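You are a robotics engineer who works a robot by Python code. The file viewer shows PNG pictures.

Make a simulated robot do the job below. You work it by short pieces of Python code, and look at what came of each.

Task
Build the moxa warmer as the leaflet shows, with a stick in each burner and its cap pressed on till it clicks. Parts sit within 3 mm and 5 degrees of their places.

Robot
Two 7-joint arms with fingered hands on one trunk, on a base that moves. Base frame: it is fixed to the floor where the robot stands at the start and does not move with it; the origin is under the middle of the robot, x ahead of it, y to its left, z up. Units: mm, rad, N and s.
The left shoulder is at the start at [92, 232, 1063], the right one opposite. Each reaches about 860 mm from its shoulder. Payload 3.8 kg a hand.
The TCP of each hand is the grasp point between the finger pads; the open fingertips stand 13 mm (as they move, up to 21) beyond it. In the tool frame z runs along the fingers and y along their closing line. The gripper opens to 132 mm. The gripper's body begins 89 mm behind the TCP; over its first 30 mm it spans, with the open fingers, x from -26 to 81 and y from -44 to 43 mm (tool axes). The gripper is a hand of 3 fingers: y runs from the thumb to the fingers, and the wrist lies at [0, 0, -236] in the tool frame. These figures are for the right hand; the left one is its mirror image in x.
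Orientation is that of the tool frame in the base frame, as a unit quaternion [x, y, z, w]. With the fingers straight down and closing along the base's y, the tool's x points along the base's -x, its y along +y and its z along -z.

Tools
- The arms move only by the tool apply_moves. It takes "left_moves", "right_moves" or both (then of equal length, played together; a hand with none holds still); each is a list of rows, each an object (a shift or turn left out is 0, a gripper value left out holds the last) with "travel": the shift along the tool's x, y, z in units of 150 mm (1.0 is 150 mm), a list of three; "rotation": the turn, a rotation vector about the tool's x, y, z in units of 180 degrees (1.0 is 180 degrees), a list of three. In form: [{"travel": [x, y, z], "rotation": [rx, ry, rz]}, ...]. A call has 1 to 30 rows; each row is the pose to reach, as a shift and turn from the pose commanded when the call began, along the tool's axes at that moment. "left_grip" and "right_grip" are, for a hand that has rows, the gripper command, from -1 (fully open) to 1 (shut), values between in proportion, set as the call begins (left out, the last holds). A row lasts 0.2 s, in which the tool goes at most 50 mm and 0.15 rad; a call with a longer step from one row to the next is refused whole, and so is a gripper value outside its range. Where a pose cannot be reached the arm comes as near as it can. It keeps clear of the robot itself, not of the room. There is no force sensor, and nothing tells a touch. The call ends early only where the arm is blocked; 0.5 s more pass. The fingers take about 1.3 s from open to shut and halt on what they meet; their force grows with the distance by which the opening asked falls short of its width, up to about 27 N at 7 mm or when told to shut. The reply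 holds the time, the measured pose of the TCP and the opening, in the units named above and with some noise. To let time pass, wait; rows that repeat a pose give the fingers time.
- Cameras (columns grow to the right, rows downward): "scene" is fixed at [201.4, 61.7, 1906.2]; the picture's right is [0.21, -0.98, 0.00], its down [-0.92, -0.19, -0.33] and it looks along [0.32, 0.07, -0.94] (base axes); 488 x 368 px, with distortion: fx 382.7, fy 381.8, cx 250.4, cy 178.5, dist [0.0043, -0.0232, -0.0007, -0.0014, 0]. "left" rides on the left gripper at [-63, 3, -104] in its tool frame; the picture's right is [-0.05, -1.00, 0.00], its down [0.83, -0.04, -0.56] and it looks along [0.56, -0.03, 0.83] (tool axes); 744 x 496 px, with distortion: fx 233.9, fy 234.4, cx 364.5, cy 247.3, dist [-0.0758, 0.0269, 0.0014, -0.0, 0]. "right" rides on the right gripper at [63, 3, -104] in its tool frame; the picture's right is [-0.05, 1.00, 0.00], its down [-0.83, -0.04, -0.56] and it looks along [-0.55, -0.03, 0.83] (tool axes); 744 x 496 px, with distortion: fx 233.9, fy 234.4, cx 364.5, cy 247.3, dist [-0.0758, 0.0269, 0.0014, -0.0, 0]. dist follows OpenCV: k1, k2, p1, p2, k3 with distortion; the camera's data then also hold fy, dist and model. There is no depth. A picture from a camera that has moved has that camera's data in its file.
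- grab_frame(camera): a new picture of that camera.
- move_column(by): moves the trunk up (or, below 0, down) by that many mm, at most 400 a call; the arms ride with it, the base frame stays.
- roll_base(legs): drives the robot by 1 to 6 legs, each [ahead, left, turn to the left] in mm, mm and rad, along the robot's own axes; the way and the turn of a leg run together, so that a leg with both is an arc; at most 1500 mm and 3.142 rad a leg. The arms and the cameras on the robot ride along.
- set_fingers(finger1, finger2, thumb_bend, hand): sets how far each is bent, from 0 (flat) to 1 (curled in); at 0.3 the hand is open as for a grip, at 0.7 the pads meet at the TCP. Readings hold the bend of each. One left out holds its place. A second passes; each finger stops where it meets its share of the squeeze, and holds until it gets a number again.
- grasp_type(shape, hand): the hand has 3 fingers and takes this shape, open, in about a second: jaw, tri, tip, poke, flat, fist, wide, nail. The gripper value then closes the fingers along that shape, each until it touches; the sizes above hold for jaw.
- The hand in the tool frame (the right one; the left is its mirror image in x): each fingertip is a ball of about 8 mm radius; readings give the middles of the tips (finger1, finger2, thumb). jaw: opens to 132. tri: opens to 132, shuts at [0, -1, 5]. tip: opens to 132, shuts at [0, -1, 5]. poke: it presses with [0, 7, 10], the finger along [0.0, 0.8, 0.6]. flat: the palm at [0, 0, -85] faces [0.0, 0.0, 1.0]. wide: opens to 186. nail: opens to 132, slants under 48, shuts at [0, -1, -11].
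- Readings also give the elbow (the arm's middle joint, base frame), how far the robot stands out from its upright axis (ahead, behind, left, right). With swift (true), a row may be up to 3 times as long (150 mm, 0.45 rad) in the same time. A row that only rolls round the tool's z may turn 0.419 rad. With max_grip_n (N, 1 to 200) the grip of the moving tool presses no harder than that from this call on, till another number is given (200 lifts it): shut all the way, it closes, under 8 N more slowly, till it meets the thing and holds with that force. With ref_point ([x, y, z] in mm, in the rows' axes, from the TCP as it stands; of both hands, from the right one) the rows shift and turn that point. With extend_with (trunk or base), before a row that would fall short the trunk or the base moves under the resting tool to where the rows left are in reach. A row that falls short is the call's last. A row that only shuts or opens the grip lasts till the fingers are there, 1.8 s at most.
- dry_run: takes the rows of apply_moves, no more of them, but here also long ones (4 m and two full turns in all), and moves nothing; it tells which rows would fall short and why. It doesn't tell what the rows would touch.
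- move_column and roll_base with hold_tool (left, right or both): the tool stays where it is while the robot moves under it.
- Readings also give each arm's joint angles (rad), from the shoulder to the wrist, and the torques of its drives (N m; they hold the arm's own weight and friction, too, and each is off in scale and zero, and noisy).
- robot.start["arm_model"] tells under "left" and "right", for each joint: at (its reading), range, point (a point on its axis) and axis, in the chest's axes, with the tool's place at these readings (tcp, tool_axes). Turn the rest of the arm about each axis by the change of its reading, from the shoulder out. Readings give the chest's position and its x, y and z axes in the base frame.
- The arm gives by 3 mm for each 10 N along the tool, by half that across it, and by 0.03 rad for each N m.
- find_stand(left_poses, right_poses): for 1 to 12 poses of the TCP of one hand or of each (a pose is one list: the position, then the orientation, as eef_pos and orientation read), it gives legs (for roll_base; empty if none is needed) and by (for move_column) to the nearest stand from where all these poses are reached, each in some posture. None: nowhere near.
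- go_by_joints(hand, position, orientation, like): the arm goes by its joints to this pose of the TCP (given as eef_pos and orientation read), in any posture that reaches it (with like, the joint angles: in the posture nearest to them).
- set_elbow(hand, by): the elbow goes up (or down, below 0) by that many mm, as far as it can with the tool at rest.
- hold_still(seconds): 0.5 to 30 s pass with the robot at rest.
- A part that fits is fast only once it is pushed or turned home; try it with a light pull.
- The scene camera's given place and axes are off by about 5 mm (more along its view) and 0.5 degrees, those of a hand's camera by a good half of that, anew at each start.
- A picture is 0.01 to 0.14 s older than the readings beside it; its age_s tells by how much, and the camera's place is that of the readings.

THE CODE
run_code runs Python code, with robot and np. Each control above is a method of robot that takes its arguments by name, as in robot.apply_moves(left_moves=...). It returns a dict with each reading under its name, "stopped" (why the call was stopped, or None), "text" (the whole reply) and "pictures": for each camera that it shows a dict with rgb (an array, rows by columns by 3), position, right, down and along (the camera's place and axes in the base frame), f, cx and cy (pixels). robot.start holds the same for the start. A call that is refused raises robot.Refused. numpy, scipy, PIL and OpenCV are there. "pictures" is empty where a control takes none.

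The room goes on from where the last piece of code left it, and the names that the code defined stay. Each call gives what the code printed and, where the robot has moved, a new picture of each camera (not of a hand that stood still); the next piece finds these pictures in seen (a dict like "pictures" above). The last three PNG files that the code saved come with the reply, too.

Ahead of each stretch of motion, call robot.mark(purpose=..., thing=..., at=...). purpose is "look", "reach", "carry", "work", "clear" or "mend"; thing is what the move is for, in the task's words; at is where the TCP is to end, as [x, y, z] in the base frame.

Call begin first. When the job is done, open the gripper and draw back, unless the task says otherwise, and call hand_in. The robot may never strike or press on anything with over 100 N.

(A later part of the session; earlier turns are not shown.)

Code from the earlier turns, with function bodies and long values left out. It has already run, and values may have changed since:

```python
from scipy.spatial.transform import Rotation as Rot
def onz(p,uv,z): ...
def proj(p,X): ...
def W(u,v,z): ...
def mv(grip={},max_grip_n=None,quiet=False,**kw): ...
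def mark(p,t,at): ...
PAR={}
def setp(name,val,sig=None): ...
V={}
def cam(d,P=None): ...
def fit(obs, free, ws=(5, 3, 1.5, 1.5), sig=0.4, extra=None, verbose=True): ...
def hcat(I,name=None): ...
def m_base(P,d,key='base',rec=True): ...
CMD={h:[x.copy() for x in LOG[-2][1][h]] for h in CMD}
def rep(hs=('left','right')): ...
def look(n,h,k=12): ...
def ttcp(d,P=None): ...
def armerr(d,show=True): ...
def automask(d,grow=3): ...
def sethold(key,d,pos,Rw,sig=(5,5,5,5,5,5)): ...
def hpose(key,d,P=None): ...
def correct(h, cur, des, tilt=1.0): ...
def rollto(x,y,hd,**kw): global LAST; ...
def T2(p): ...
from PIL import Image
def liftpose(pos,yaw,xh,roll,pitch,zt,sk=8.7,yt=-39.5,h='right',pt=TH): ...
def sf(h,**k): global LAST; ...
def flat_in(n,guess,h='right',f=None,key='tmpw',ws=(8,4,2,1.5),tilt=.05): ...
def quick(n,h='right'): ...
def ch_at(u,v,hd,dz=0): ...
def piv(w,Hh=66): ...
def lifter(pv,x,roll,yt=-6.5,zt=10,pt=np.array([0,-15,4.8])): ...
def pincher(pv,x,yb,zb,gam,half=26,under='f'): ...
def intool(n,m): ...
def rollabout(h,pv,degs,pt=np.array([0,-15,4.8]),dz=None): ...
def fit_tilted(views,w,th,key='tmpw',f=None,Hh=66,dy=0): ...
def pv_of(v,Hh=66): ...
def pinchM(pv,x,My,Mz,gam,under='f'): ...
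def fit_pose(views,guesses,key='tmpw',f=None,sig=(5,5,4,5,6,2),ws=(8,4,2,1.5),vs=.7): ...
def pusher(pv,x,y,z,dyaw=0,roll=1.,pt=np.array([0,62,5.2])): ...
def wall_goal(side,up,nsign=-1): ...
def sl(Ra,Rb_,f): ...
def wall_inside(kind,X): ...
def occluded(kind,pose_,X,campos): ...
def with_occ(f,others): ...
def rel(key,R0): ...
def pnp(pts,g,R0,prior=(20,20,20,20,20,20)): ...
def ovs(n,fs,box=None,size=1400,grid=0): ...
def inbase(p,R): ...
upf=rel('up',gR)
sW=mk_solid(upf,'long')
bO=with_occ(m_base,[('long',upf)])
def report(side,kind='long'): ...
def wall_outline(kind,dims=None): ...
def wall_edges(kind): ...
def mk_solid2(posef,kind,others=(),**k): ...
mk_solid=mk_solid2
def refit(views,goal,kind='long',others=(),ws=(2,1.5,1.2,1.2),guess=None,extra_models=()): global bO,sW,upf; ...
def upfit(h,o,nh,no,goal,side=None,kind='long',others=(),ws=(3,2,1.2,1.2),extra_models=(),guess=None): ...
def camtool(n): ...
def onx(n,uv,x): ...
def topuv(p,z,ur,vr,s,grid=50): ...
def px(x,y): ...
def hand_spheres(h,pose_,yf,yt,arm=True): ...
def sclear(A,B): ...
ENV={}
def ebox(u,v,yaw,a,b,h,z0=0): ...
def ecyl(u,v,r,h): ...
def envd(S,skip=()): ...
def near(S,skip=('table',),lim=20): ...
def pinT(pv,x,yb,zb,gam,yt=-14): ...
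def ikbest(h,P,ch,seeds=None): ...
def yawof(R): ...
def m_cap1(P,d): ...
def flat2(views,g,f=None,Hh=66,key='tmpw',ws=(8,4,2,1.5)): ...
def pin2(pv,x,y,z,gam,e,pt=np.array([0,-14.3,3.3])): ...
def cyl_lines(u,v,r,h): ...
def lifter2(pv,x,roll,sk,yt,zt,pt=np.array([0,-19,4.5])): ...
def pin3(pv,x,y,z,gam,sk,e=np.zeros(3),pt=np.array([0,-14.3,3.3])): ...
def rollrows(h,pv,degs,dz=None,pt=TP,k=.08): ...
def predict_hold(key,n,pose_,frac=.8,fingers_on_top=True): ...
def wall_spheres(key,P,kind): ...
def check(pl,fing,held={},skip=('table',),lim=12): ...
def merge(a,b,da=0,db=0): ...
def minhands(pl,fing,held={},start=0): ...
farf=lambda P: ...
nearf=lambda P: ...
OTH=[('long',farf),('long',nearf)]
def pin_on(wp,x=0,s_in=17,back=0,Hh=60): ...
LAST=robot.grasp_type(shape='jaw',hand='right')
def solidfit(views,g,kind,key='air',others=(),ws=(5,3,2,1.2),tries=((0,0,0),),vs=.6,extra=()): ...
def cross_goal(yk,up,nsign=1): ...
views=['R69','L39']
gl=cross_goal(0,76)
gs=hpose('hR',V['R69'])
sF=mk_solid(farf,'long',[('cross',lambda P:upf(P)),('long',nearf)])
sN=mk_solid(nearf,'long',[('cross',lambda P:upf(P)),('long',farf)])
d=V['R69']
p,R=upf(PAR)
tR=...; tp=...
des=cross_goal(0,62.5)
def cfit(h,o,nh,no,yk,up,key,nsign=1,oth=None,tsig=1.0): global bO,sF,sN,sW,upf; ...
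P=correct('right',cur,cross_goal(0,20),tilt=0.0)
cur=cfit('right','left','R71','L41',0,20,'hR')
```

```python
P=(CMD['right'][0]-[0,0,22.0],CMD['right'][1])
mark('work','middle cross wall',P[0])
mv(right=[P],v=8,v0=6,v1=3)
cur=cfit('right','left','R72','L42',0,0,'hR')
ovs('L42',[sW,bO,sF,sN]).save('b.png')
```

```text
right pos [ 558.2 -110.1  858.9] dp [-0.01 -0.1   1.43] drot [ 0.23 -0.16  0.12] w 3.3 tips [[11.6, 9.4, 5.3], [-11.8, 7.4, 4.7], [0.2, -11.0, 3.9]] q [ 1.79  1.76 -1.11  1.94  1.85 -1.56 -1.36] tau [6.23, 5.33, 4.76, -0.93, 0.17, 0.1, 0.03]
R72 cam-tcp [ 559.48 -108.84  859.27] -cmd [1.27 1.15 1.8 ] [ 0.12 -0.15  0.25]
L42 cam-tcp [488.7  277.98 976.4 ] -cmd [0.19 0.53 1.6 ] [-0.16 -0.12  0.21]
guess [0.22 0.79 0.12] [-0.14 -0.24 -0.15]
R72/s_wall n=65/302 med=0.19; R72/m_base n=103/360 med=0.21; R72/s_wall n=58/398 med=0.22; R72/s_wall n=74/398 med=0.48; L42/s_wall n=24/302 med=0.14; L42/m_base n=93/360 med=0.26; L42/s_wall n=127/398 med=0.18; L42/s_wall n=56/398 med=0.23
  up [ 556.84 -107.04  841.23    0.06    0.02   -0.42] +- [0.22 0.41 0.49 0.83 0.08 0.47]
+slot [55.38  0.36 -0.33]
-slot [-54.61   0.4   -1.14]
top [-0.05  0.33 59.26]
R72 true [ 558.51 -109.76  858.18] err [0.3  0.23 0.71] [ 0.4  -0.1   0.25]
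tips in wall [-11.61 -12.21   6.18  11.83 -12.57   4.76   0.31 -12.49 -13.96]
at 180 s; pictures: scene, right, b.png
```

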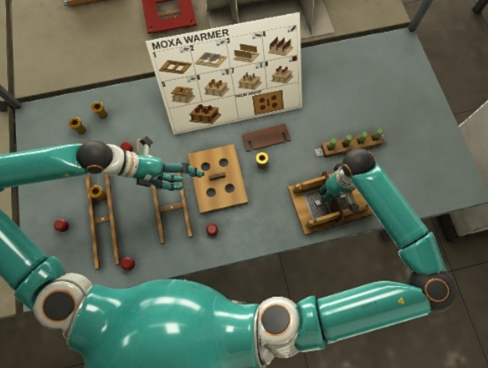

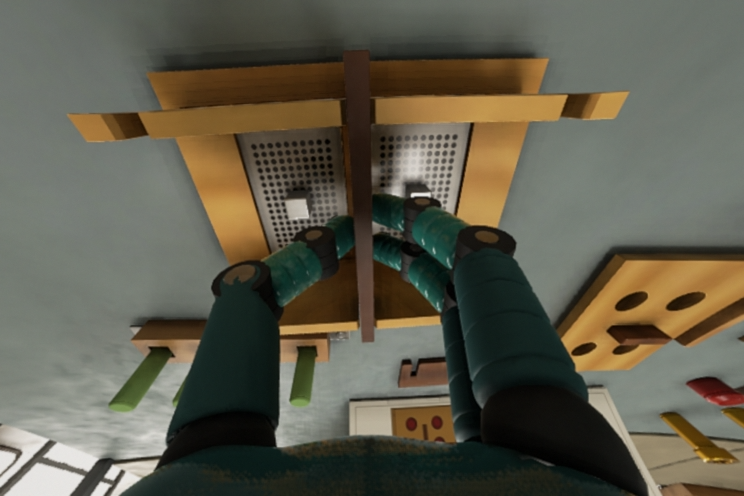

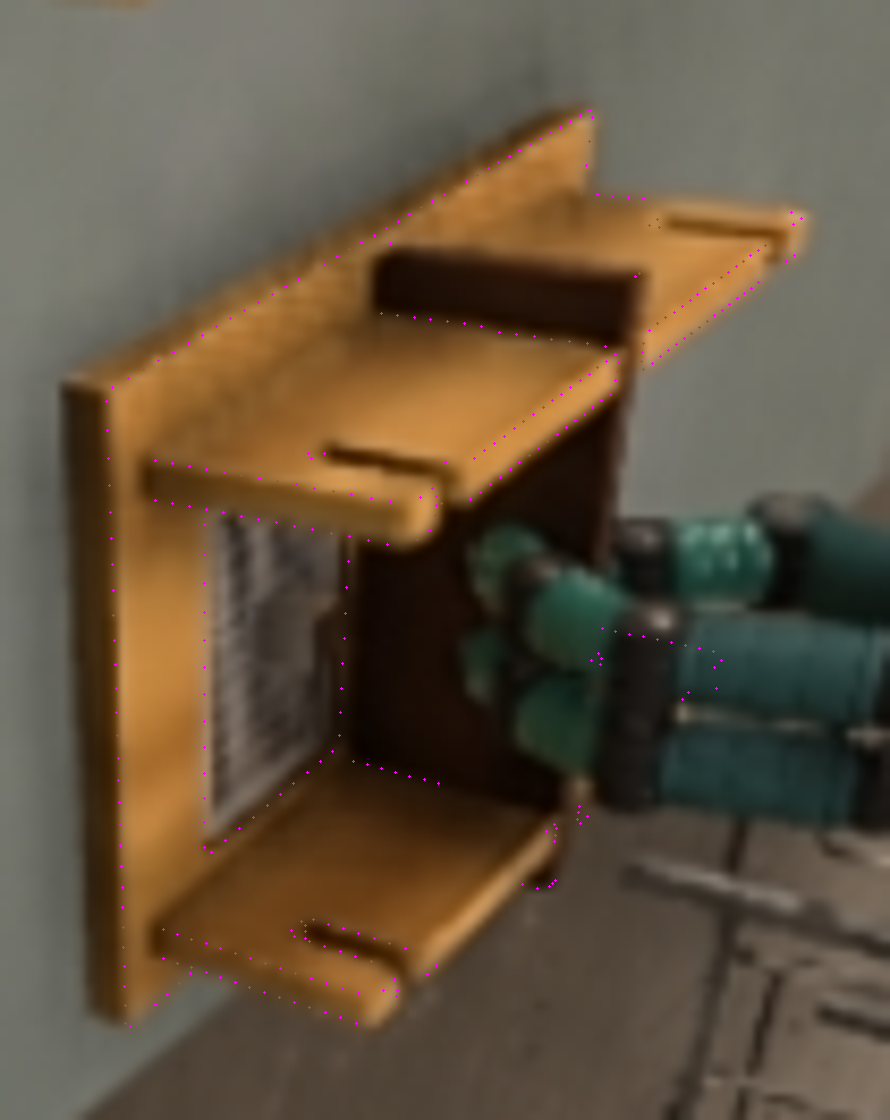

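```python
import linecache
ks=[k for k in linecache.cache if not k.startswith('/')]
print(len(ks),ks[-5:])
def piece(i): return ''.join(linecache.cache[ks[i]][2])
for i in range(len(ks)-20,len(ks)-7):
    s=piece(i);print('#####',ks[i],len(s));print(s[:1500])
```

```text
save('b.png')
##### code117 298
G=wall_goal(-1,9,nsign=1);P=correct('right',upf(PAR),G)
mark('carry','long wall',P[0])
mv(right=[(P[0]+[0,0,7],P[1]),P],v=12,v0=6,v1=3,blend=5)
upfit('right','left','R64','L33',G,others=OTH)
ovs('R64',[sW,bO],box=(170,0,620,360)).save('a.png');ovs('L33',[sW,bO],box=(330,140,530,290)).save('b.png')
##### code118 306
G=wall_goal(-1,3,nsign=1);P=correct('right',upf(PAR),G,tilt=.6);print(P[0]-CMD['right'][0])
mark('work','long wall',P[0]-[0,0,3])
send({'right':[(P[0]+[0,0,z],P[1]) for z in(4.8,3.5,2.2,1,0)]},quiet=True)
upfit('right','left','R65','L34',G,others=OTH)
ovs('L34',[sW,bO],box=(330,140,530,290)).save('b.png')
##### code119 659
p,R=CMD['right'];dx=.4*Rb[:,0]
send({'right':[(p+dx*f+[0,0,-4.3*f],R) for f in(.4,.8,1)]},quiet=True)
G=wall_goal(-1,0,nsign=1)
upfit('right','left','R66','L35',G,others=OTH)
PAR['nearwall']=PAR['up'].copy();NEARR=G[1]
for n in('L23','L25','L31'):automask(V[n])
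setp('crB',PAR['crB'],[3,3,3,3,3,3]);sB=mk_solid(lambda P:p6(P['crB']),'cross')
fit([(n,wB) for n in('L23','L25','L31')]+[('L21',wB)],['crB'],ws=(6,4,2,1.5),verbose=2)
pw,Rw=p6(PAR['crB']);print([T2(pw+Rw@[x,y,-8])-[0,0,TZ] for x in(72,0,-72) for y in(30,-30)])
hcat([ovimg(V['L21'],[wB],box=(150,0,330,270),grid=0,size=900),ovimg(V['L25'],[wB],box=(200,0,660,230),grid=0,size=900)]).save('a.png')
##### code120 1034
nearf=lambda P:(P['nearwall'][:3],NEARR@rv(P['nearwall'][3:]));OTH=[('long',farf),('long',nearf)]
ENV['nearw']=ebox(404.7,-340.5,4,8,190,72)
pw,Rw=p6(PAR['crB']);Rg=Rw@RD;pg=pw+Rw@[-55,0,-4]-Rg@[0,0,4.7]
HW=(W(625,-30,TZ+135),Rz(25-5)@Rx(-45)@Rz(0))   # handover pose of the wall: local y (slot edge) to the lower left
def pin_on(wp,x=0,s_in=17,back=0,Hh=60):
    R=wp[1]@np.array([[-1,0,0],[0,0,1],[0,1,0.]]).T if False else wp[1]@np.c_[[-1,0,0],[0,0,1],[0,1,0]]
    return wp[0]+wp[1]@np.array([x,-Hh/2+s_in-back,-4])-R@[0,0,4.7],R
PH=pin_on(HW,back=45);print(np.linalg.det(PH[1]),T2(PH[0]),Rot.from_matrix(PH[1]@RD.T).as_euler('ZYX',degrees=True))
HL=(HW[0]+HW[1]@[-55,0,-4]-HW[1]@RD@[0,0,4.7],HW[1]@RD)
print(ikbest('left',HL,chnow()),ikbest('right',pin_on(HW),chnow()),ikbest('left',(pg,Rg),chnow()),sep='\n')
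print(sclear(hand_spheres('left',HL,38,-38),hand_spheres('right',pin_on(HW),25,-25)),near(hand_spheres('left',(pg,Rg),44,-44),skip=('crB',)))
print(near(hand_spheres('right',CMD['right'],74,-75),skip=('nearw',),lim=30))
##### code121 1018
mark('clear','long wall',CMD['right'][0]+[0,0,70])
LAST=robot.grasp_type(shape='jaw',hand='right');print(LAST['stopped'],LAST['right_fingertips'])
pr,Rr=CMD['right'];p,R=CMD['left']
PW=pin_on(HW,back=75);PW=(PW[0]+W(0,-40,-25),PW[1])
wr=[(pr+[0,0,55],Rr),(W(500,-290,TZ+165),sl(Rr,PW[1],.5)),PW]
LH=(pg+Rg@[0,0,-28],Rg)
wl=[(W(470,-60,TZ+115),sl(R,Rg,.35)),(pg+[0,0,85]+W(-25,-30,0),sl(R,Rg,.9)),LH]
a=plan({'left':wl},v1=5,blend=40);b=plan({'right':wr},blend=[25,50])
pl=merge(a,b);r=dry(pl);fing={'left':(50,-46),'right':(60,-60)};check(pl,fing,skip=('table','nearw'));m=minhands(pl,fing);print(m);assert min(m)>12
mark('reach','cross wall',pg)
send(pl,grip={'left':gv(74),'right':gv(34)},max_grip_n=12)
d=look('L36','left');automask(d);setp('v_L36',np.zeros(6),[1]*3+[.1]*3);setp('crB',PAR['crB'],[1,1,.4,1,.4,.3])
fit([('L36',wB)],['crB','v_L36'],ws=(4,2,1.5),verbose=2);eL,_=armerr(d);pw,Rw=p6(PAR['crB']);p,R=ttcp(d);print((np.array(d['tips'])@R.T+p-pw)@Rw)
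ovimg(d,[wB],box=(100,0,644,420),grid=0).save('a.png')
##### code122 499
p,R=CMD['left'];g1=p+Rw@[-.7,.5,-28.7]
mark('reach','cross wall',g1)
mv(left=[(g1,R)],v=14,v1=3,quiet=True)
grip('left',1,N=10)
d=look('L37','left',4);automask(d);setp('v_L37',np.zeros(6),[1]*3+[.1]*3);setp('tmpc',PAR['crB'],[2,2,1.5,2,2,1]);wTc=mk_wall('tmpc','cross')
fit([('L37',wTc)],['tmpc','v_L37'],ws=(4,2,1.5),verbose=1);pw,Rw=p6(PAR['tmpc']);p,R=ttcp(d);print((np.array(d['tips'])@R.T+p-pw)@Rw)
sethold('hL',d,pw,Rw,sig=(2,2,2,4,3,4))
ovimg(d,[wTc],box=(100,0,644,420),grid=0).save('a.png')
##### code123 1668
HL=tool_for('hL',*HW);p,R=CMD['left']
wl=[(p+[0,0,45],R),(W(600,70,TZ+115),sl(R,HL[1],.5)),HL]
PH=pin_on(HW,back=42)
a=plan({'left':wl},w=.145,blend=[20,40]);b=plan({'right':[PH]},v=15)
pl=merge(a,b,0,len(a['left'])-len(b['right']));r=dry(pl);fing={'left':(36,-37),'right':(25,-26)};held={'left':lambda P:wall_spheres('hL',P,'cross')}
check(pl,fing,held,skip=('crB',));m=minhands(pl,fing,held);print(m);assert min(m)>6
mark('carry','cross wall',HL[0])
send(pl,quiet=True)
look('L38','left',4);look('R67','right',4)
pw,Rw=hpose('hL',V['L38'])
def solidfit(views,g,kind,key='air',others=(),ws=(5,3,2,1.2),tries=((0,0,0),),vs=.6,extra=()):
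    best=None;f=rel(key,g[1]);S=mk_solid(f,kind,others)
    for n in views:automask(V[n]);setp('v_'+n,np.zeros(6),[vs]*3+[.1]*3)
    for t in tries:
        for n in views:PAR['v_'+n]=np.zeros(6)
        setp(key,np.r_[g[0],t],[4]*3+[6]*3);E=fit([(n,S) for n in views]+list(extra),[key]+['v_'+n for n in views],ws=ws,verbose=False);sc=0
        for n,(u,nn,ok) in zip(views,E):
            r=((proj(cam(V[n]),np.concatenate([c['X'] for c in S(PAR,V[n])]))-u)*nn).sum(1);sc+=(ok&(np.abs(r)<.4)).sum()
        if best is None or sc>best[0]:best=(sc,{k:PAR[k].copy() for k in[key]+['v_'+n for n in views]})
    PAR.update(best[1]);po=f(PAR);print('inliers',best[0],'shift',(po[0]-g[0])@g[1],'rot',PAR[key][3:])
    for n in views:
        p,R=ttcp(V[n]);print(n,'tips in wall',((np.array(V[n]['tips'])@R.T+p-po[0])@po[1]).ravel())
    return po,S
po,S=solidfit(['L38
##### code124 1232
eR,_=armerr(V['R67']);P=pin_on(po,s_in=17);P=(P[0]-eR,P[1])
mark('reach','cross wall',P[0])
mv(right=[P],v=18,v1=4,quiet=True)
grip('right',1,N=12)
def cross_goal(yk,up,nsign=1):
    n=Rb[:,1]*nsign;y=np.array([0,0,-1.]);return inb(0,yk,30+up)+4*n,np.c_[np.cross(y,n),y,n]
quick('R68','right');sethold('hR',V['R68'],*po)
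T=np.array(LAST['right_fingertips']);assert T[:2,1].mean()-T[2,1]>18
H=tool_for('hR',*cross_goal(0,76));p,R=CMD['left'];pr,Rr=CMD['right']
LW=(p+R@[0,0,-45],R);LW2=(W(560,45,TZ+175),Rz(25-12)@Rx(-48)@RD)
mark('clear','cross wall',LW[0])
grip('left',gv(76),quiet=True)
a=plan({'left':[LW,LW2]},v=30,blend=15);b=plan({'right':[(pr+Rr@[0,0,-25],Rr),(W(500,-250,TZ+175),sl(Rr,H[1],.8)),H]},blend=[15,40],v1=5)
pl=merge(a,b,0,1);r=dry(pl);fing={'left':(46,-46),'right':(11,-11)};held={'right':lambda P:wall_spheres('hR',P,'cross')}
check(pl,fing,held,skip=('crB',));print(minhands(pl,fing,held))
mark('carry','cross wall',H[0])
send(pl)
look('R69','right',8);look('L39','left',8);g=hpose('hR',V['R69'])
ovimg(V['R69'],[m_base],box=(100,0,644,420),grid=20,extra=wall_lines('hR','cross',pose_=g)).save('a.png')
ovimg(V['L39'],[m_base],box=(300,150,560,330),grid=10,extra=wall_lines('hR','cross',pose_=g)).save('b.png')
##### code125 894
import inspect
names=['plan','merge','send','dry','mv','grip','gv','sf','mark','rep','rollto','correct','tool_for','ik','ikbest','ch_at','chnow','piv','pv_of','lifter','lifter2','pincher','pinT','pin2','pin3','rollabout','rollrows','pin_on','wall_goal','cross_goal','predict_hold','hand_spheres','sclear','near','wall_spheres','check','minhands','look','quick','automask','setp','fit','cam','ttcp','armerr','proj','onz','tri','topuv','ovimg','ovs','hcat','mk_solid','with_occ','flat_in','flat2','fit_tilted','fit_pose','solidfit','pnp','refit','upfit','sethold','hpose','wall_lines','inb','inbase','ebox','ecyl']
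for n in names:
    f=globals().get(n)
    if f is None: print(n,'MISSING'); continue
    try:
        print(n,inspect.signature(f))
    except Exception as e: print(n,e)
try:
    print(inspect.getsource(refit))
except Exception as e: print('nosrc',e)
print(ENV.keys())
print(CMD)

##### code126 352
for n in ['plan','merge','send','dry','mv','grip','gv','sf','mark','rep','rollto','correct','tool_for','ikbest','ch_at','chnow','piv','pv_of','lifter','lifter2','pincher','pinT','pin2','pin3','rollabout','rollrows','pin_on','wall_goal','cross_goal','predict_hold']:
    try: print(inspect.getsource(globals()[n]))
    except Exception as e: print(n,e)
at 180 s; pictures: none, as the robot has not moved
```

```python
print(LAST['stands out'],LAST['robot x, y, heading'],T2(np.array(LAST['chest position'])))
print([j['range'] for j in robot.start['arm_model']['right']['joints']] if 'joints' in robot.start['arm_model']['right'] else robot.start['arm_model']['right'].keys())
print(ENV)
wC_=PAR['crC'].copy();pvC=piv(wC_,60);print(T2(pvC[0]),T2(pvC[0]+pvC[1]@[10,0,0]),T2(pvC[0]+pvC[1]@[0,10,0]))
for st in((150,340,15),(150,300,15),(150,300,5),(150,260,15),(150,340,25)):
    ch=ch_at(*st);print(st)
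    for nm,h,P in(('L0','right',lifter2(pvC,-32,-1,0,-6.3,10)),('L22','right',lifter2(pvC,-32,23,0,-8,10)),('P0','left',pincher(pvC,30,76,11.5,48,half=16)),('P1','left',pincher(pvC,30,47,11.5,48,half=16))):
        q,e,m,el=ikbest(h,P,ch);print('  ',nm,q,round(e,2),round(m,2),T2(el))
```

```text
[516.0, 286.0, 546.0, 604.0] [68.5, 210.3, 0.088] [ 201.01  145.48 1016.9 ]
dict_keys(['at', 'range', 'point', 'axis', 'slides', 'tcp', 'tool_axes'])
{'r1a': ('b', 555, 349, 0, 141.0, 6.5, 16, 0), 'r1b': ('b', 555, 294, 0, 141.0, 6.5, 16, 0), 'r2a': ('b', 545, 163, 0, 101.0, 6.5, 16, 0), 'r2b': ('b', 545, 83, 0, 101.0, 6.5, 16, 0), 'block': ('b', 615.5, -458, 0, 22.0, 91.0, 28, 0), 'base': ('b', 459.6, -336.7, 4, 75.0, 105.0, 12, 0), 'knobs': ('b', 459.6, -336.7, 4, 6.0, 45.0, 26, 0), 'farw': ('b', 514.5, -332.9, 4, 4.0, 95.0, 72, 0), 'lid': ('b', 602.7, -28, 0, 95.0, 72.0, 17, 0), 'handle': ('b', 602.7, -28, 0, 6.0, 28.0, 42, 0), 'crA': ('b', 702.4, -204.5, 2.3, 30.0, 72.0, 8, 0), 'crC': ('b', 749.4, 357.7, 2.6, 30.0, 72.0, 8, 0), 'bur0': ('c', 618, -167, 18, 56), 'bur1': ('c', 900, 285, 18, 56), 'bur2': ('c', 860, 357, 18, 56), 'bur3': ('c', 627, 317, 18, 56), 'cap0': ('c', 450, 19, 17, 22), 'cap1': ('c', 763.5, 225, 17.5, 24), 'cap2': ('c', 562, 437, 17, 22), 'cap3': ('c', 411, 266, 17, 22), 'st0': ('c', 616, -383, 8, 72), 'st1': ('c', 616, -432, 8, 72), 'st2': ('c', 616, -481, 8, 72), 'st3': ('c', 616, -529, 8, 72), 'nearw': ('b', 404.7, -340.5, 4, 4.0, 95.0, 72, 0)}
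[779.41 359.11 799.8 ] [778.95 369.1  799.8 ] [769.42 358.65 799.8 ]
(150, 340, 15)
   L0 [ 2.15  1.07 -1.53  1.5   1.75 -1.45 -2.04] 0.0 0.56 [ 616.69   67.57 1079.13]
   L22 [ 2.22  0.8  -1.77  0.84  2.22 -1.73 -2.46] 0.0 0.28 [ 626.27  154.59 1073.31]
   P0 [ 2.33  0.54 -1.66  1.83 -2.17  1.28  1.77] 0.0 0.63 [ 494.95  656.36 1096.13]
   P1 [ 2.32  0.53 -1.66  1.72 -2.16  1.23  1.68] 0.0 0.65 [ 496.85  652.44 1090.93]
(150, 300, 15)
   L0 [ 2.18  0.96 -1.54  1.41  1.76 -1.45 -2.01] 0.0 0.56 [ 623.39   63.76 1078.12]
   L22 [ 2.22  0.66 -1.78  0.68  2.25 -1.76 -2.47] 0.0 0.25 [ 622.85  157.83 1064.87]
   P0 [ 2.32  0.66 -1.67  1.91 -2.19  1.25  1.74] 0.0 0.6 [ 484.44  653.16 1098.48]
   P1 [ 2.29  0.64 -1.66  1.8  -2.18  1.21  1.66] 0.0 0.67 [ 487.5   649.63 1090.12]
(150, 300, 5)
   L0 [ 2.22  0.65 -1.53  1.14  1.77 -1.47 -2.14] 0.0 0.54 [ 590.16   83.73 1070.67]
   L22 [ 2.26  0.35 -1.82  0.41  2.31 -1.81 -2.58] 34.99 0.2 [ 576.3   178.44 1053.03]
   P0 [ 2.28  0.88 -1.69  2.09 -2.22  1.34  1.84] 0.0 0.43 [ 521.43  659.07 1100.47]
   P1 [ 2.27  0.87 -1.69  1.98 -2.21  1.28  1.76] 0.0 0.53 [ 523.05  657.29 1096.81]
(150, 260, 15)
   L0 [ 2.2   0.84 -1.54  1.3   1.77 -1.46 -2.  ] 0.0 0.55 [ 626.07   62.13 1076.04]
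   L22 [ 2.21  0.46 -1.81  0.37  2.28 -1.84 -2.55] 0.0 0.17 [ 607.62  179.36 1045.37]
   P0 [ 2.29  0.78 -1.67  1.97 -2.22  1.23  1.7 ] 0.0 0.54 [ 470.02  650.17 1095.65]
   P1 [ 2.28  0.75 -1.67  1.86 -2.2   1.17  1.62] 0.0 0.65 [ 473.84  643.73 1092.29]
(150, 340, 25)
   L0 [ 2.07  1.37 -1.48  1.7   1.73 -1.45 -1.96] 0.0 0.56 [ 635.98   57.62 1080.19]
   L22 [ 2.18  1.15 -1.73  1.17  2.18 -1.66 -2.34] 0.0 0.34 [ 653.05  125.24 1084.29]
   P0 [ 2.36  0.33 -1.63  1.64 -2.14  1.2   1.64] 0.0 0.61 [ 454.38  647.46 1088.12]
   P1 [ 2.34  0.31 -1.63  1.52 -2.12  1.15  1.55] 0.0 0.62 [ 456.77  639.58 1081.81]
at 180 s; pictures: none, as the robot has not moved
```

```python
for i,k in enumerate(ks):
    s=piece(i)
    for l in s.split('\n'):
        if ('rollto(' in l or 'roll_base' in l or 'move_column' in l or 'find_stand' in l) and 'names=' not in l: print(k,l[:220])
print(robot.start['text'][:3000])
print(robot.start['arm_model']['right']['range'],robot.start['arm_model']['left']['range'])
```

```text
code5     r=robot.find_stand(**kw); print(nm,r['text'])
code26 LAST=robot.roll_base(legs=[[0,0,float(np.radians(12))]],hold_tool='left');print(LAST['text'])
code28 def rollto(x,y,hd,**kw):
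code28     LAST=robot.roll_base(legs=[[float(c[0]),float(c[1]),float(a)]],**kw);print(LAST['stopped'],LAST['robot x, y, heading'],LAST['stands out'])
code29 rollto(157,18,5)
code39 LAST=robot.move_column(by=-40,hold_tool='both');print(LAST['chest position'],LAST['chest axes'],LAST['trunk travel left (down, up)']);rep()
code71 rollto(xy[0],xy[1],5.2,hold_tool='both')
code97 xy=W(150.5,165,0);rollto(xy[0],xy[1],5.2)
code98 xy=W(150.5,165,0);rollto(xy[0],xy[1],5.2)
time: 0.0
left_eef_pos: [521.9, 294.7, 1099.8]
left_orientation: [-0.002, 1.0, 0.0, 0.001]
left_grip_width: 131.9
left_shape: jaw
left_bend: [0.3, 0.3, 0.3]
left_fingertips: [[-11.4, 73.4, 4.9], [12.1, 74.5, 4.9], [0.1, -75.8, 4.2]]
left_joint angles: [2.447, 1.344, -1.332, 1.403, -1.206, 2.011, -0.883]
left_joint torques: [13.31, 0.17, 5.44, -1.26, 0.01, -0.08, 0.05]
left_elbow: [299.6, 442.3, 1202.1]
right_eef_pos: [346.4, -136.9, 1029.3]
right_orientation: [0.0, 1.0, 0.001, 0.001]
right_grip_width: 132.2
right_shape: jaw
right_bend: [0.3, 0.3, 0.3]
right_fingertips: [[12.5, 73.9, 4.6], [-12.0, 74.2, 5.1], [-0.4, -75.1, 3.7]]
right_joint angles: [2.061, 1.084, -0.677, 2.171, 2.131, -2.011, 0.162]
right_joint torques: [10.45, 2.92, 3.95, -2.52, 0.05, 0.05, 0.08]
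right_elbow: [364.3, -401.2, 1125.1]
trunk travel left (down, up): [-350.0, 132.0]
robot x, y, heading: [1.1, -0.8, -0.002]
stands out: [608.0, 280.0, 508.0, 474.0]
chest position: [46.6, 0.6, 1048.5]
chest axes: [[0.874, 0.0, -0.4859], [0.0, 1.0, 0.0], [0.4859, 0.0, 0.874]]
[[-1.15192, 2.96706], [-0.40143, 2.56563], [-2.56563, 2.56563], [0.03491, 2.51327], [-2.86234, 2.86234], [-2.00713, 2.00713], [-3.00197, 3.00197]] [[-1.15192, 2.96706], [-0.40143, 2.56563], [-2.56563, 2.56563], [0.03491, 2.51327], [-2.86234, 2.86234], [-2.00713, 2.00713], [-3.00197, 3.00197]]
at 180 s; pictures: none, as the robot has not moved
```

```python
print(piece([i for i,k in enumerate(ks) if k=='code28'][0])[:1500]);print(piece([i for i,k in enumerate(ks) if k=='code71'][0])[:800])
P0=robot.start['pictures']
Image.fromarray(P0['scene']['rgb']).resize((1464,1104),Image.LANCZOS).save('a.png')
hcat([Image.fromarray(P0['left']['rgb']),Image.fromarray(P0['right']['rgb'])]).save('b.png')
print(list(V.keys()))
```

```text
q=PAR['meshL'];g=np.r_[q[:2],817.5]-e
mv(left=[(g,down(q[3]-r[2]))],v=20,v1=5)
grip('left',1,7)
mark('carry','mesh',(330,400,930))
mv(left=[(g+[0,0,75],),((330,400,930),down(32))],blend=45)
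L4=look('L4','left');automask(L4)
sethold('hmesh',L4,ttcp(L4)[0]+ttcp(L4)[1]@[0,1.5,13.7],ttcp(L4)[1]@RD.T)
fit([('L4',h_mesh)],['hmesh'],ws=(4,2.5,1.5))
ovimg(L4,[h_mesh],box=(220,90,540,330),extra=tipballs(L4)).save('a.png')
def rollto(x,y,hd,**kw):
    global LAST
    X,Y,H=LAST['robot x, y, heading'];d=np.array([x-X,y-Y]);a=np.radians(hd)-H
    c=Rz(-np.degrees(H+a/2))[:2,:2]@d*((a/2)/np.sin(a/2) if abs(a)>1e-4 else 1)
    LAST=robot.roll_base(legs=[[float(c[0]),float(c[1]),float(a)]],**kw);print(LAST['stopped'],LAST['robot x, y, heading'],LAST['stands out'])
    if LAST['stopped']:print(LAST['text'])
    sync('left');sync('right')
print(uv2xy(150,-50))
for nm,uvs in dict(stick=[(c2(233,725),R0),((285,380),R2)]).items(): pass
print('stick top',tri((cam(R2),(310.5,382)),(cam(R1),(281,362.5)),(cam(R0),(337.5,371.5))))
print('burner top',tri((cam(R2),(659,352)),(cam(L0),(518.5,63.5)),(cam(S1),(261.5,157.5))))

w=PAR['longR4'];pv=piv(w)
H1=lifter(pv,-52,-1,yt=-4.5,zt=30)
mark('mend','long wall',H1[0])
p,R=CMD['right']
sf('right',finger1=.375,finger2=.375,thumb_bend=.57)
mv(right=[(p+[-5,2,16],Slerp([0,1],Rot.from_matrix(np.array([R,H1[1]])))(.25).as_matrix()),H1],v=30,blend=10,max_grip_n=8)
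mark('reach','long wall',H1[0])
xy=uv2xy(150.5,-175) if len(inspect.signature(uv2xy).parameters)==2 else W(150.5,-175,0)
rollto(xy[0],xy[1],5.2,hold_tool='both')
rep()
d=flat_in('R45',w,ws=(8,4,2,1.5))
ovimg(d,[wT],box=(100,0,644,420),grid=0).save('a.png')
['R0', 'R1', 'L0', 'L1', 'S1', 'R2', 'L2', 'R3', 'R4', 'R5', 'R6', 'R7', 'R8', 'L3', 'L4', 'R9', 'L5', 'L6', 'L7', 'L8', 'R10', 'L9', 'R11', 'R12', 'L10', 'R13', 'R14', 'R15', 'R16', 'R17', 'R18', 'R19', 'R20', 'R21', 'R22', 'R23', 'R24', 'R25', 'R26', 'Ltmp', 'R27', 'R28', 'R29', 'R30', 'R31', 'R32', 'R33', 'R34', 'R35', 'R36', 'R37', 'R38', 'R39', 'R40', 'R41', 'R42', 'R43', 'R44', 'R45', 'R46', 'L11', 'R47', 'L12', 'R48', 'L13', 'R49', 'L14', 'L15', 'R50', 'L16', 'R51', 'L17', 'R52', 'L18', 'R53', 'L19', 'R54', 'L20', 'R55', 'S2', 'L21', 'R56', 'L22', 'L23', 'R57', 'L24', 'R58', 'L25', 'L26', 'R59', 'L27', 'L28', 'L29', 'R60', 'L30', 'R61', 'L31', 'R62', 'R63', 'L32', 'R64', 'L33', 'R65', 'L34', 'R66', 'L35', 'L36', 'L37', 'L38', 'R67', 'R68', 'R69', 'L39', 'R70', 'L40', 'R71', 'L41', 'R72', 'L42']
at 180 s; pictures: a.png, b.png
```

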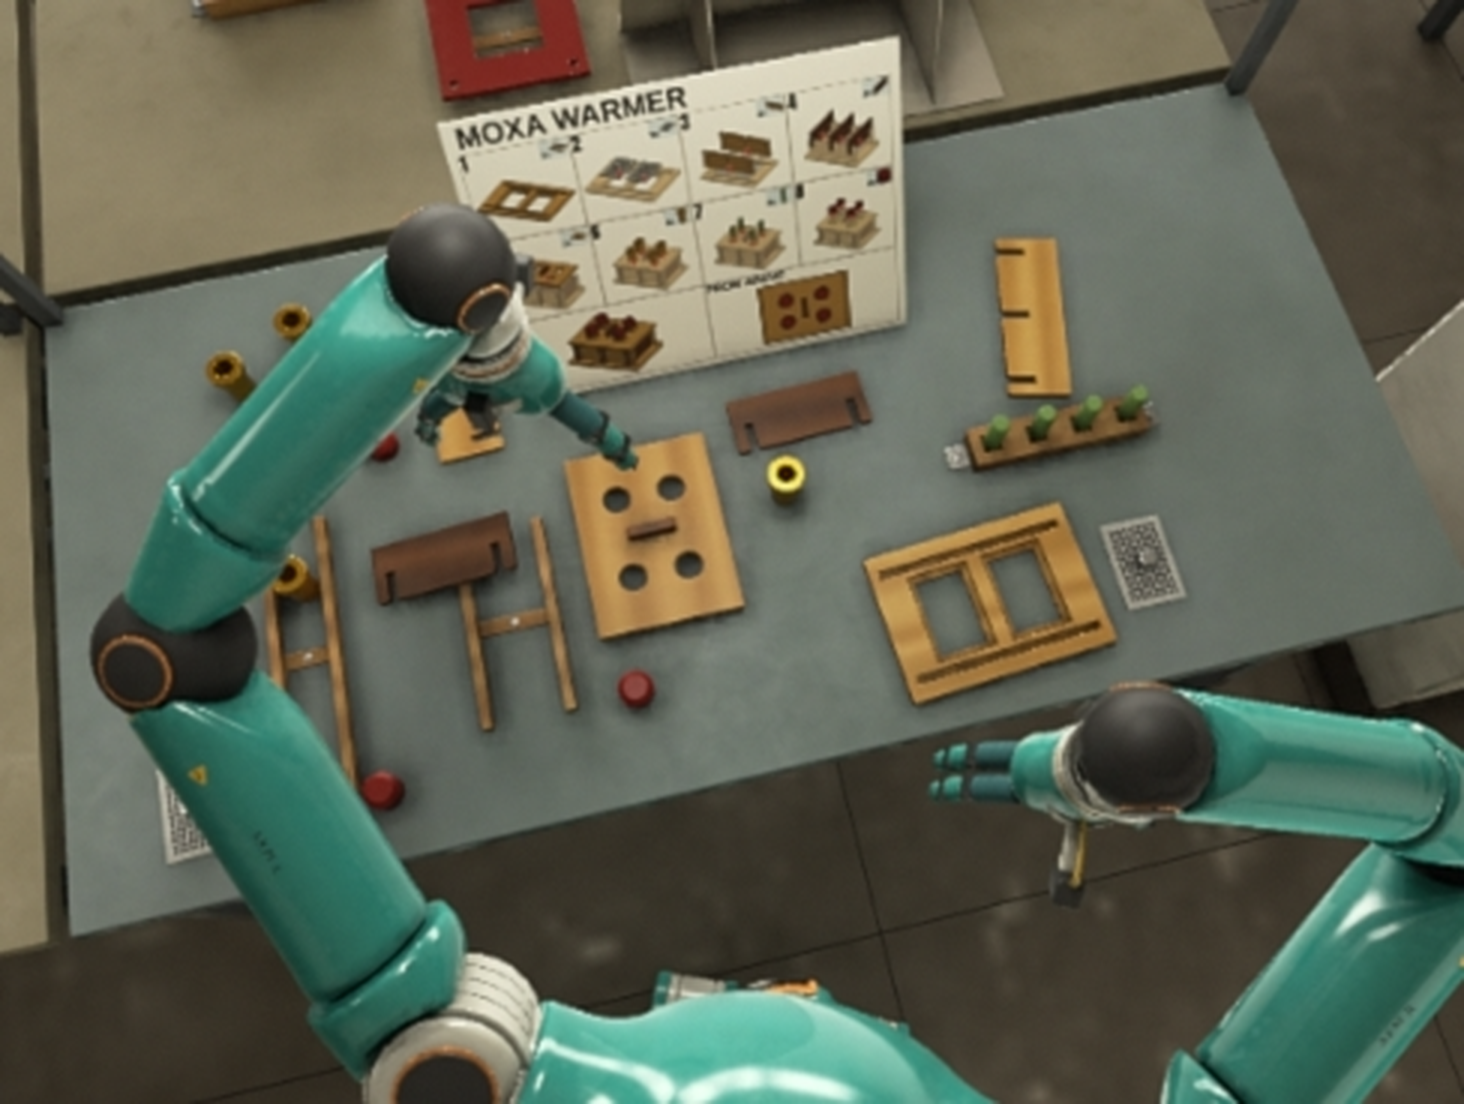

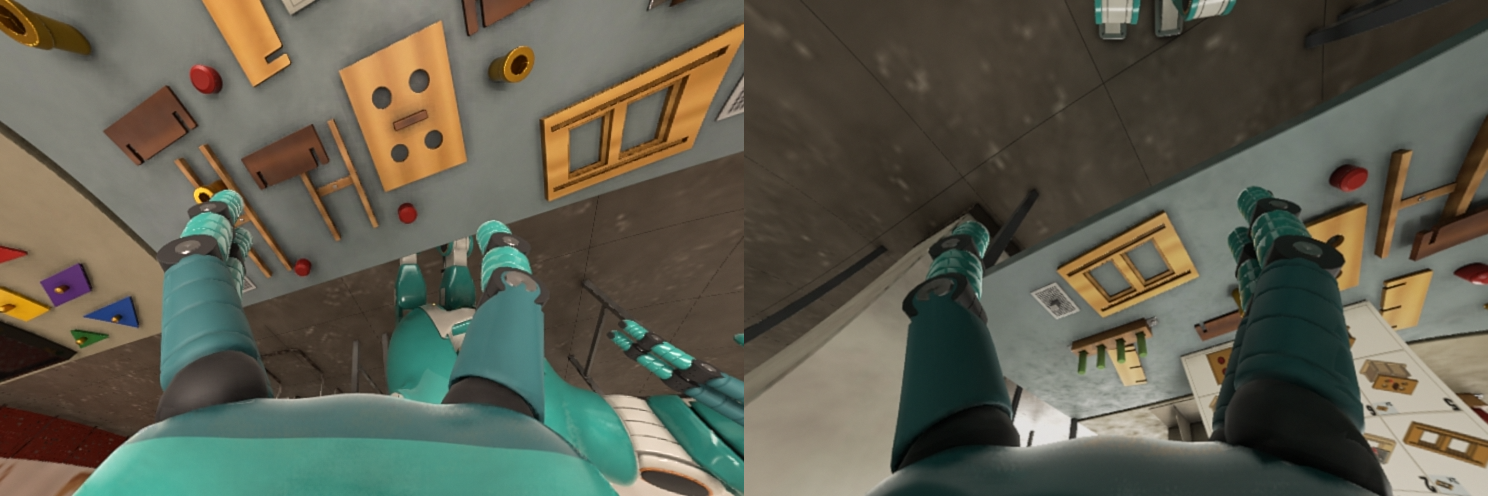

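```python
c=P0['right']
try: c0=cam(V['R0'])
except Exception as e: print(e)
print(c['position'],V['R0']['position'])
for nm,px,z in(('left table foot tip',(562,42),20),('leg more',(600,25),20),('leg at edge',(700,8),20),('right table foot tip',(288,190),20),('toe a',(366,38),20),('toe b',(425,35),20)):
    X=onz(c0,px,z);print(nm,X,T2(X))
Image.fromarray(c['rgb'][0:130,330:744]).resize((414*3,390),Image.LANCZOS).point(lambda v:min(255,v*2)).save('a.png')
Image.fromarray(P0['left']['rgb'][200:420,330:560]).resize((920,880),Image.LANCZOS).save('b.png')
```

```text
[ 282.1 -132.4 1132.7] [ 282.1 -132.4 1132.7]
left table foot tip [157.27 618.57  20.  ] [403.95 494.15  20.  ]
leg more [124.37 729.72  20.  ] [421.11 608.79  20.  ]
leg at edge [ 131.33 1014.58   20.  ] [547.81 864.02  20.  ]
right table foot tip [ 670.64 -531.32   20.  ] [ 383.26 -764.97   20.  ]
toe a [ 107.95 -111.75   20.  ] [  50.61 -146.91   20.  ]
toe b [110.72 105.18  20.  ] [144.8   48.53  20.  ]
at 180 s; pictures: a.png, b.png
```

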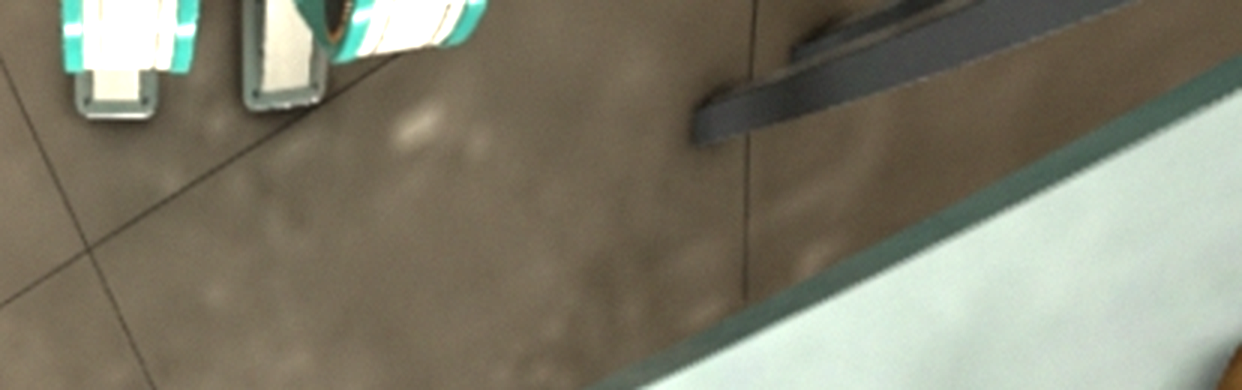

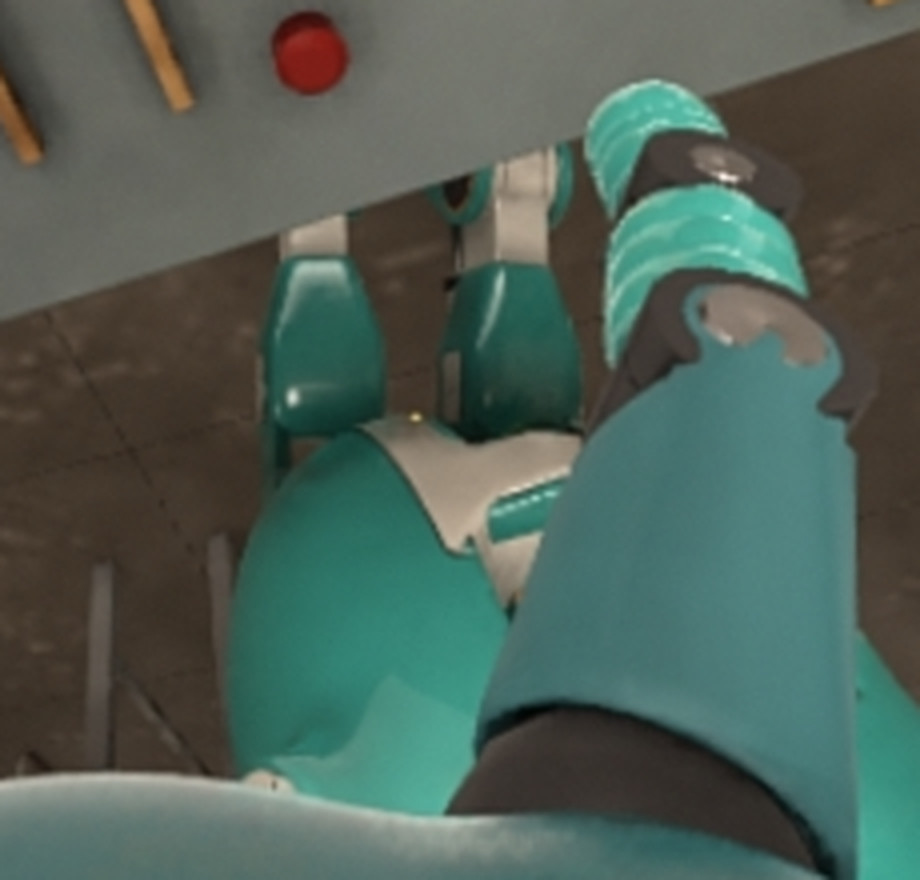

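```python
print(LAST['left_fingertips'],LAST['left_bend'],LAST['left_shape'])
for n in('L28','L29','L30','L31','L36','L37','R62','R59'):print(n,np.array(V[n]['tips']).ravel())
PAR['midwall']=np.r_[cross_goal(0,0)[0],0,0,0];midf=lambda P:cross_goal(0,0)
OTH=[('long',farf),('long',nearf),('cross',midf)]
ENV['midw']=ebox(459.6,-336.7,4,144.3,8,72)
p,R=CMD['right'];up=p+[0,0,95]
mark('clear','middle cross wall',up)
sf('right',finger1=.385,finger2=.385,thumb_bend=.585)
T=np.array(LAST['right_fingertips']);assert T[:2,1].min()>17 and T[2,1]<-17
mv(right=[(up,R)],v=30,v0=10,v1=15)
look('R73','right',6)
```

```text
[[-11.6, 46.5, 5.0], [12.3, 45.9, 4.6], [0.3, -46.7, 3.1]] [0.47, 0.47, 0.48] tip
L28 [-12.3  65.3   4.6  11.7  59.3   4.1   0.5 -19.9   3.1]
L29 [-12.2  59.    5.7  12.6  55.    5.7  -0.5 -21.9   4.3]
L30 [-12.5  57.5   7.1  11.9  54.    6.9  -0.5 -21.9   4.3]
L31 [-11.7  65.8   7.4  11.6  62.1   7.4  -0.1 -28.7   3. ]
L36 [-12.1  44.5   4.8  12.2  44.    5.7  -0.2 -45.4   3.4]
L37 [-11.8  35.8   6.1  11.9  36.    5.4  -0.3 -37.1   4. ]
R62 [ 11.6   6.9   1.3 -12.2   8.8   1.9  -0.2 -12.9   4.8]
R59 [ 12.6  32.7   5.6 -13.   32.8   6.1   0.7 -14.3   3.3]
sf {'finger1': 0.385, 'finger2': 0.385, 'thumb_bend': 0.585} None [ 35.1   9.9  34.   10.1 -28.8   3.7] [0.53, 0.53, 0.58]
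right pos [ 559.3 -108.8  952.2] dp [ 1.09  1.2  -0.27] drot [ 0.23 -0.16  0.12] w 74.0 tips [[12.1, 60.6, 4.9], [-11.6, 59.0, 6.4], [0.4, -28.8, 3.7]] q [ 2.07  1.73 -1.12  1.83  1.95 -1.81 -1.36] tau [7.13, 2.84, 5.57, -1.39, 0.17, -0.03, 0.11]
R73 cam-tcp [ 559.76 -109.    952.29] -cmd [ 1.54  1.   -0.18] [ 0.1  -0.07  0.24]
at 183 s; pictures: scene, right
```

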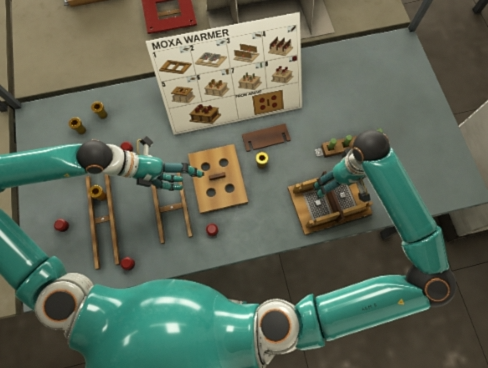

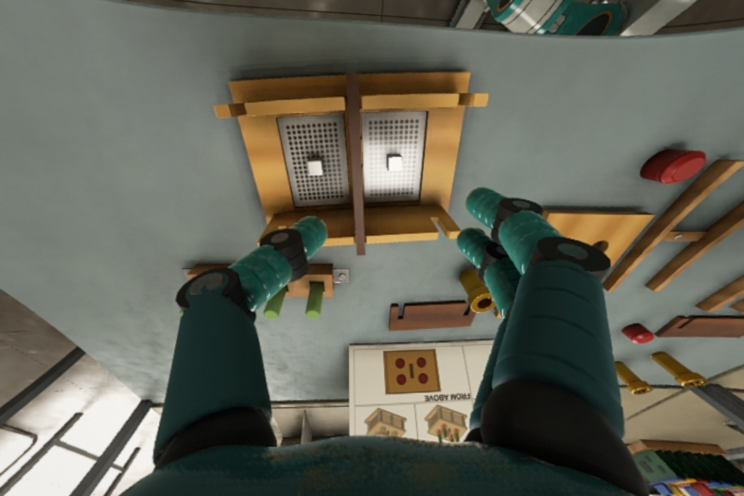

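```python
print(T2(np.array(LAST['left_elbow'])),T2(np.array(LAST['right_elbow'])))
ims=[]
for n in('L0','L4','L21','L36','R59','R67'):
    d=V[n];ims.append(Image.fromarray(np.clip(d['rgb'],0,255).astype(np.uint8)))
O=Image.new('RGB',(744*2,496*3))
for i,im in enumerate(ims):O.paste(im,(744*(i%2),496*(i//2)))
O.save('a.png')
```

```text
[ 583.66  515.54 1124.6 ] [ 182.65 -402.39 1103.4 ]
at 183 s; pictures: a.png
```

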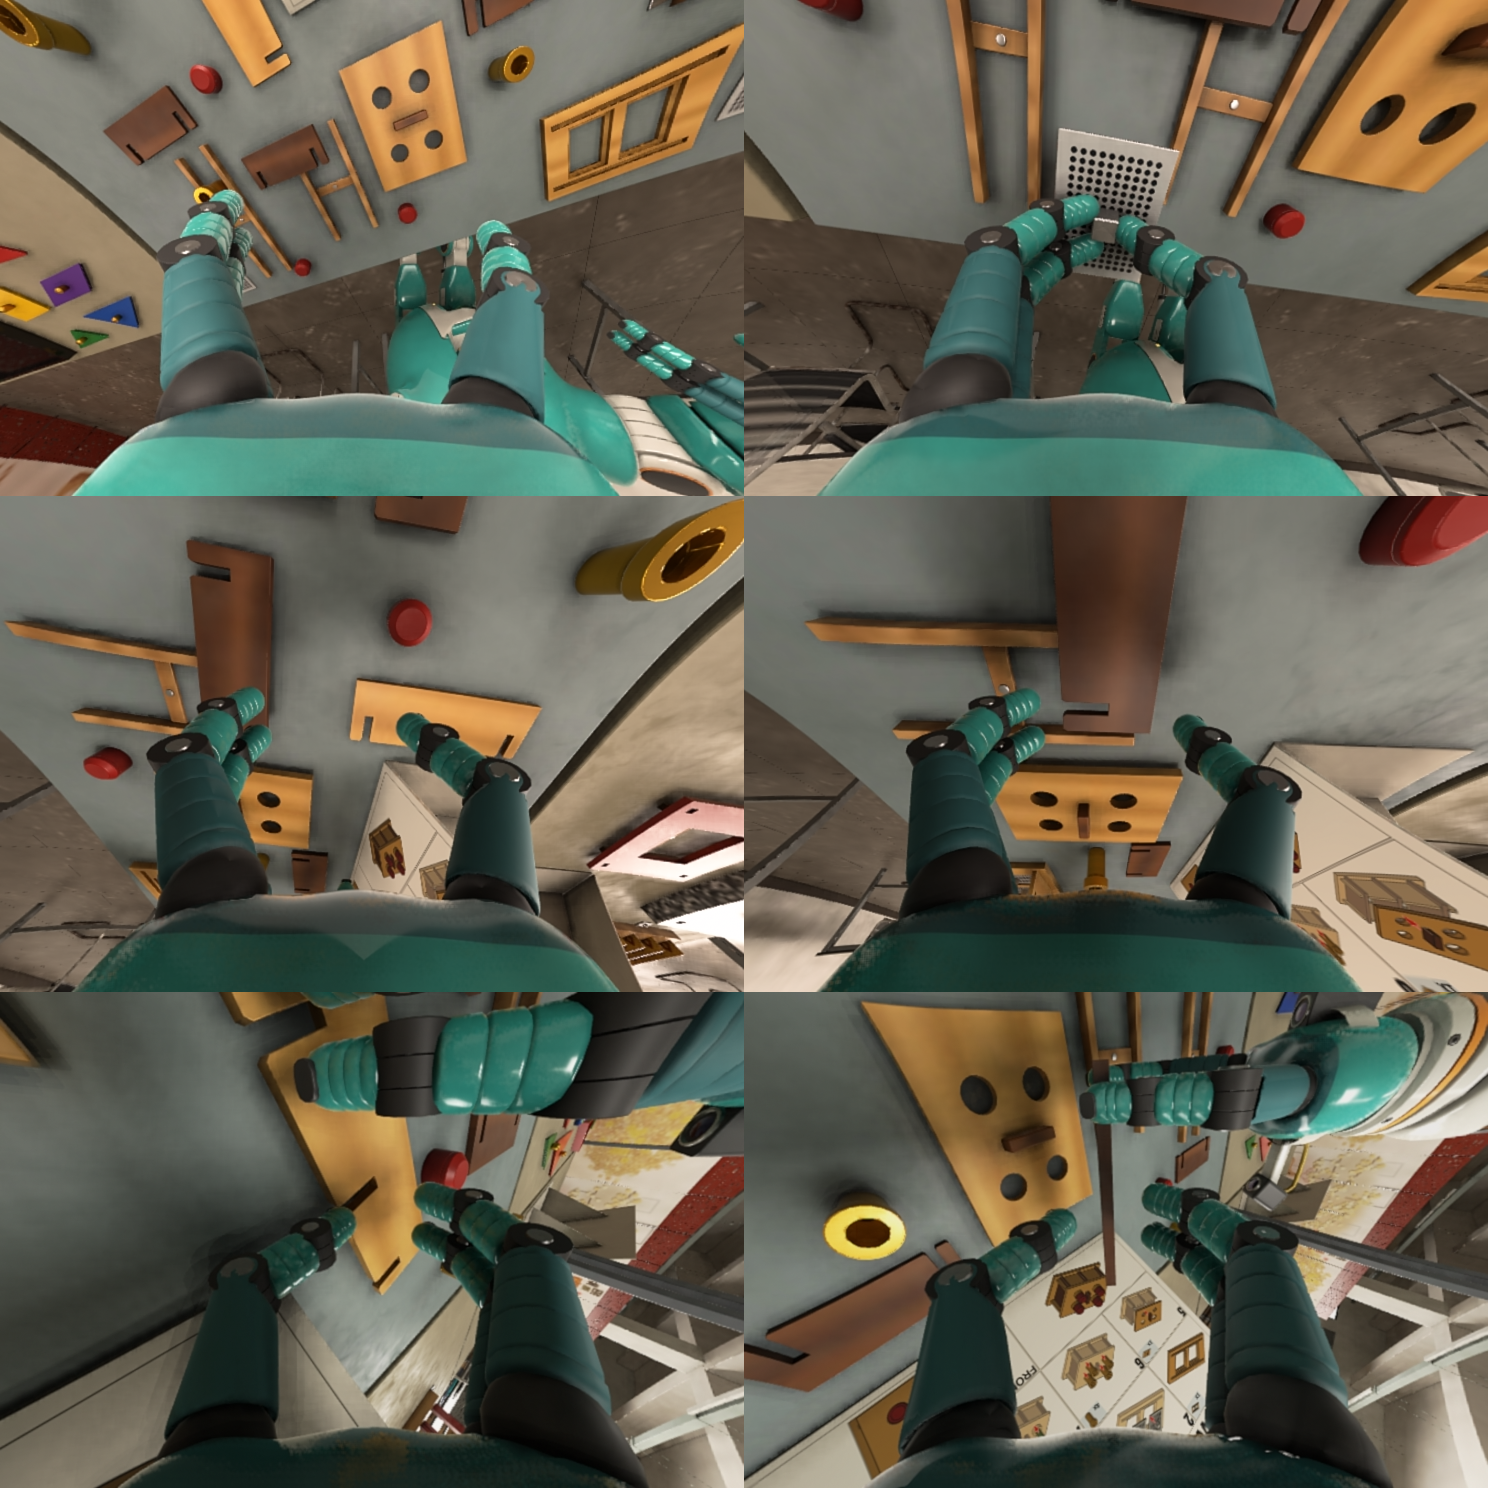

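```python
xy=W(147,338,0);mark('reach','cross wall',W(689,110,952))
rollto(xy[0],xy[1],25+17)
X,Y,H=LAST['robot x, y, heading'];print(T2(np.array([X,Y,0])),np.degrees(H)-25);rep()
print(T2(CMD['left'][0]),T2(CMD['right'][0]))
look('R74','right',6);look('L43','left',6)
```

```text
None [-10.2, 367.5, 0.73] [517.0, 287.0, 546.0, 593.0]
sync left [287.95 674.47 975.08] vs CMD [-200.57  397.02    0.28] [-0.07 -0.16 36.93] vs meas [ 0.55  0.47 -0.22] res 1.1472272934767034
sync right [574.8  407.65 951.15] vs CMD [ 16.59 517.64  -1.32] [ 0.16 -0.   37.02] vs meas [-0.1  -0.15 -1.95] res 1.1477468994246465
[146.07 337.38   0.  ] 16.825919044550098
left pos [287.4 674.  975.3] dp [-0.55 -0.47  0.22] drot [-0.2  -0.06  0.1 ] w 75.7 tips [[-11.6, 46.5, 5.0], [12.3, 45.9, 4.6], [0.3, -46.7, 3.1]] q [ 2.32  1.49 -1.4   2.26 -1.01  0.73 -0.24] tau [10.87, 1.5, 5.83, -1.89, 0.17, -0.63, 0.0]
right pos [574.9 407.8 953.1] dp [0.1  0.15 1.95] drot [-0.06  0.07  0.05] w 75.6 tips [[12.0, 60.8, 4.5], [-11.2, 60.3, 4.8], [0.4, -28.8, 3.7]] q [ 2.07  1.73 -1.12  1.83  1.95 -1.81 -1.36] tau [7.4, 2.99, 5.33, -1.74, 0.1, 0.03, 0.08]
[546.01 489.58 975.08] [693.23 126.53 951.15]
R74 cam-tcp [575.92 406.9  950.86] -cmd [ 1.12 -0.75 -0.29] [-0.11  0.07 -0.02]
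L43 cam-tcp [286.91 675.87 976.63] -cmd [-1.04  1.41  1.55] [-0.01  0.01  0.09]
at 186 s; pictures: scene, right, left
```

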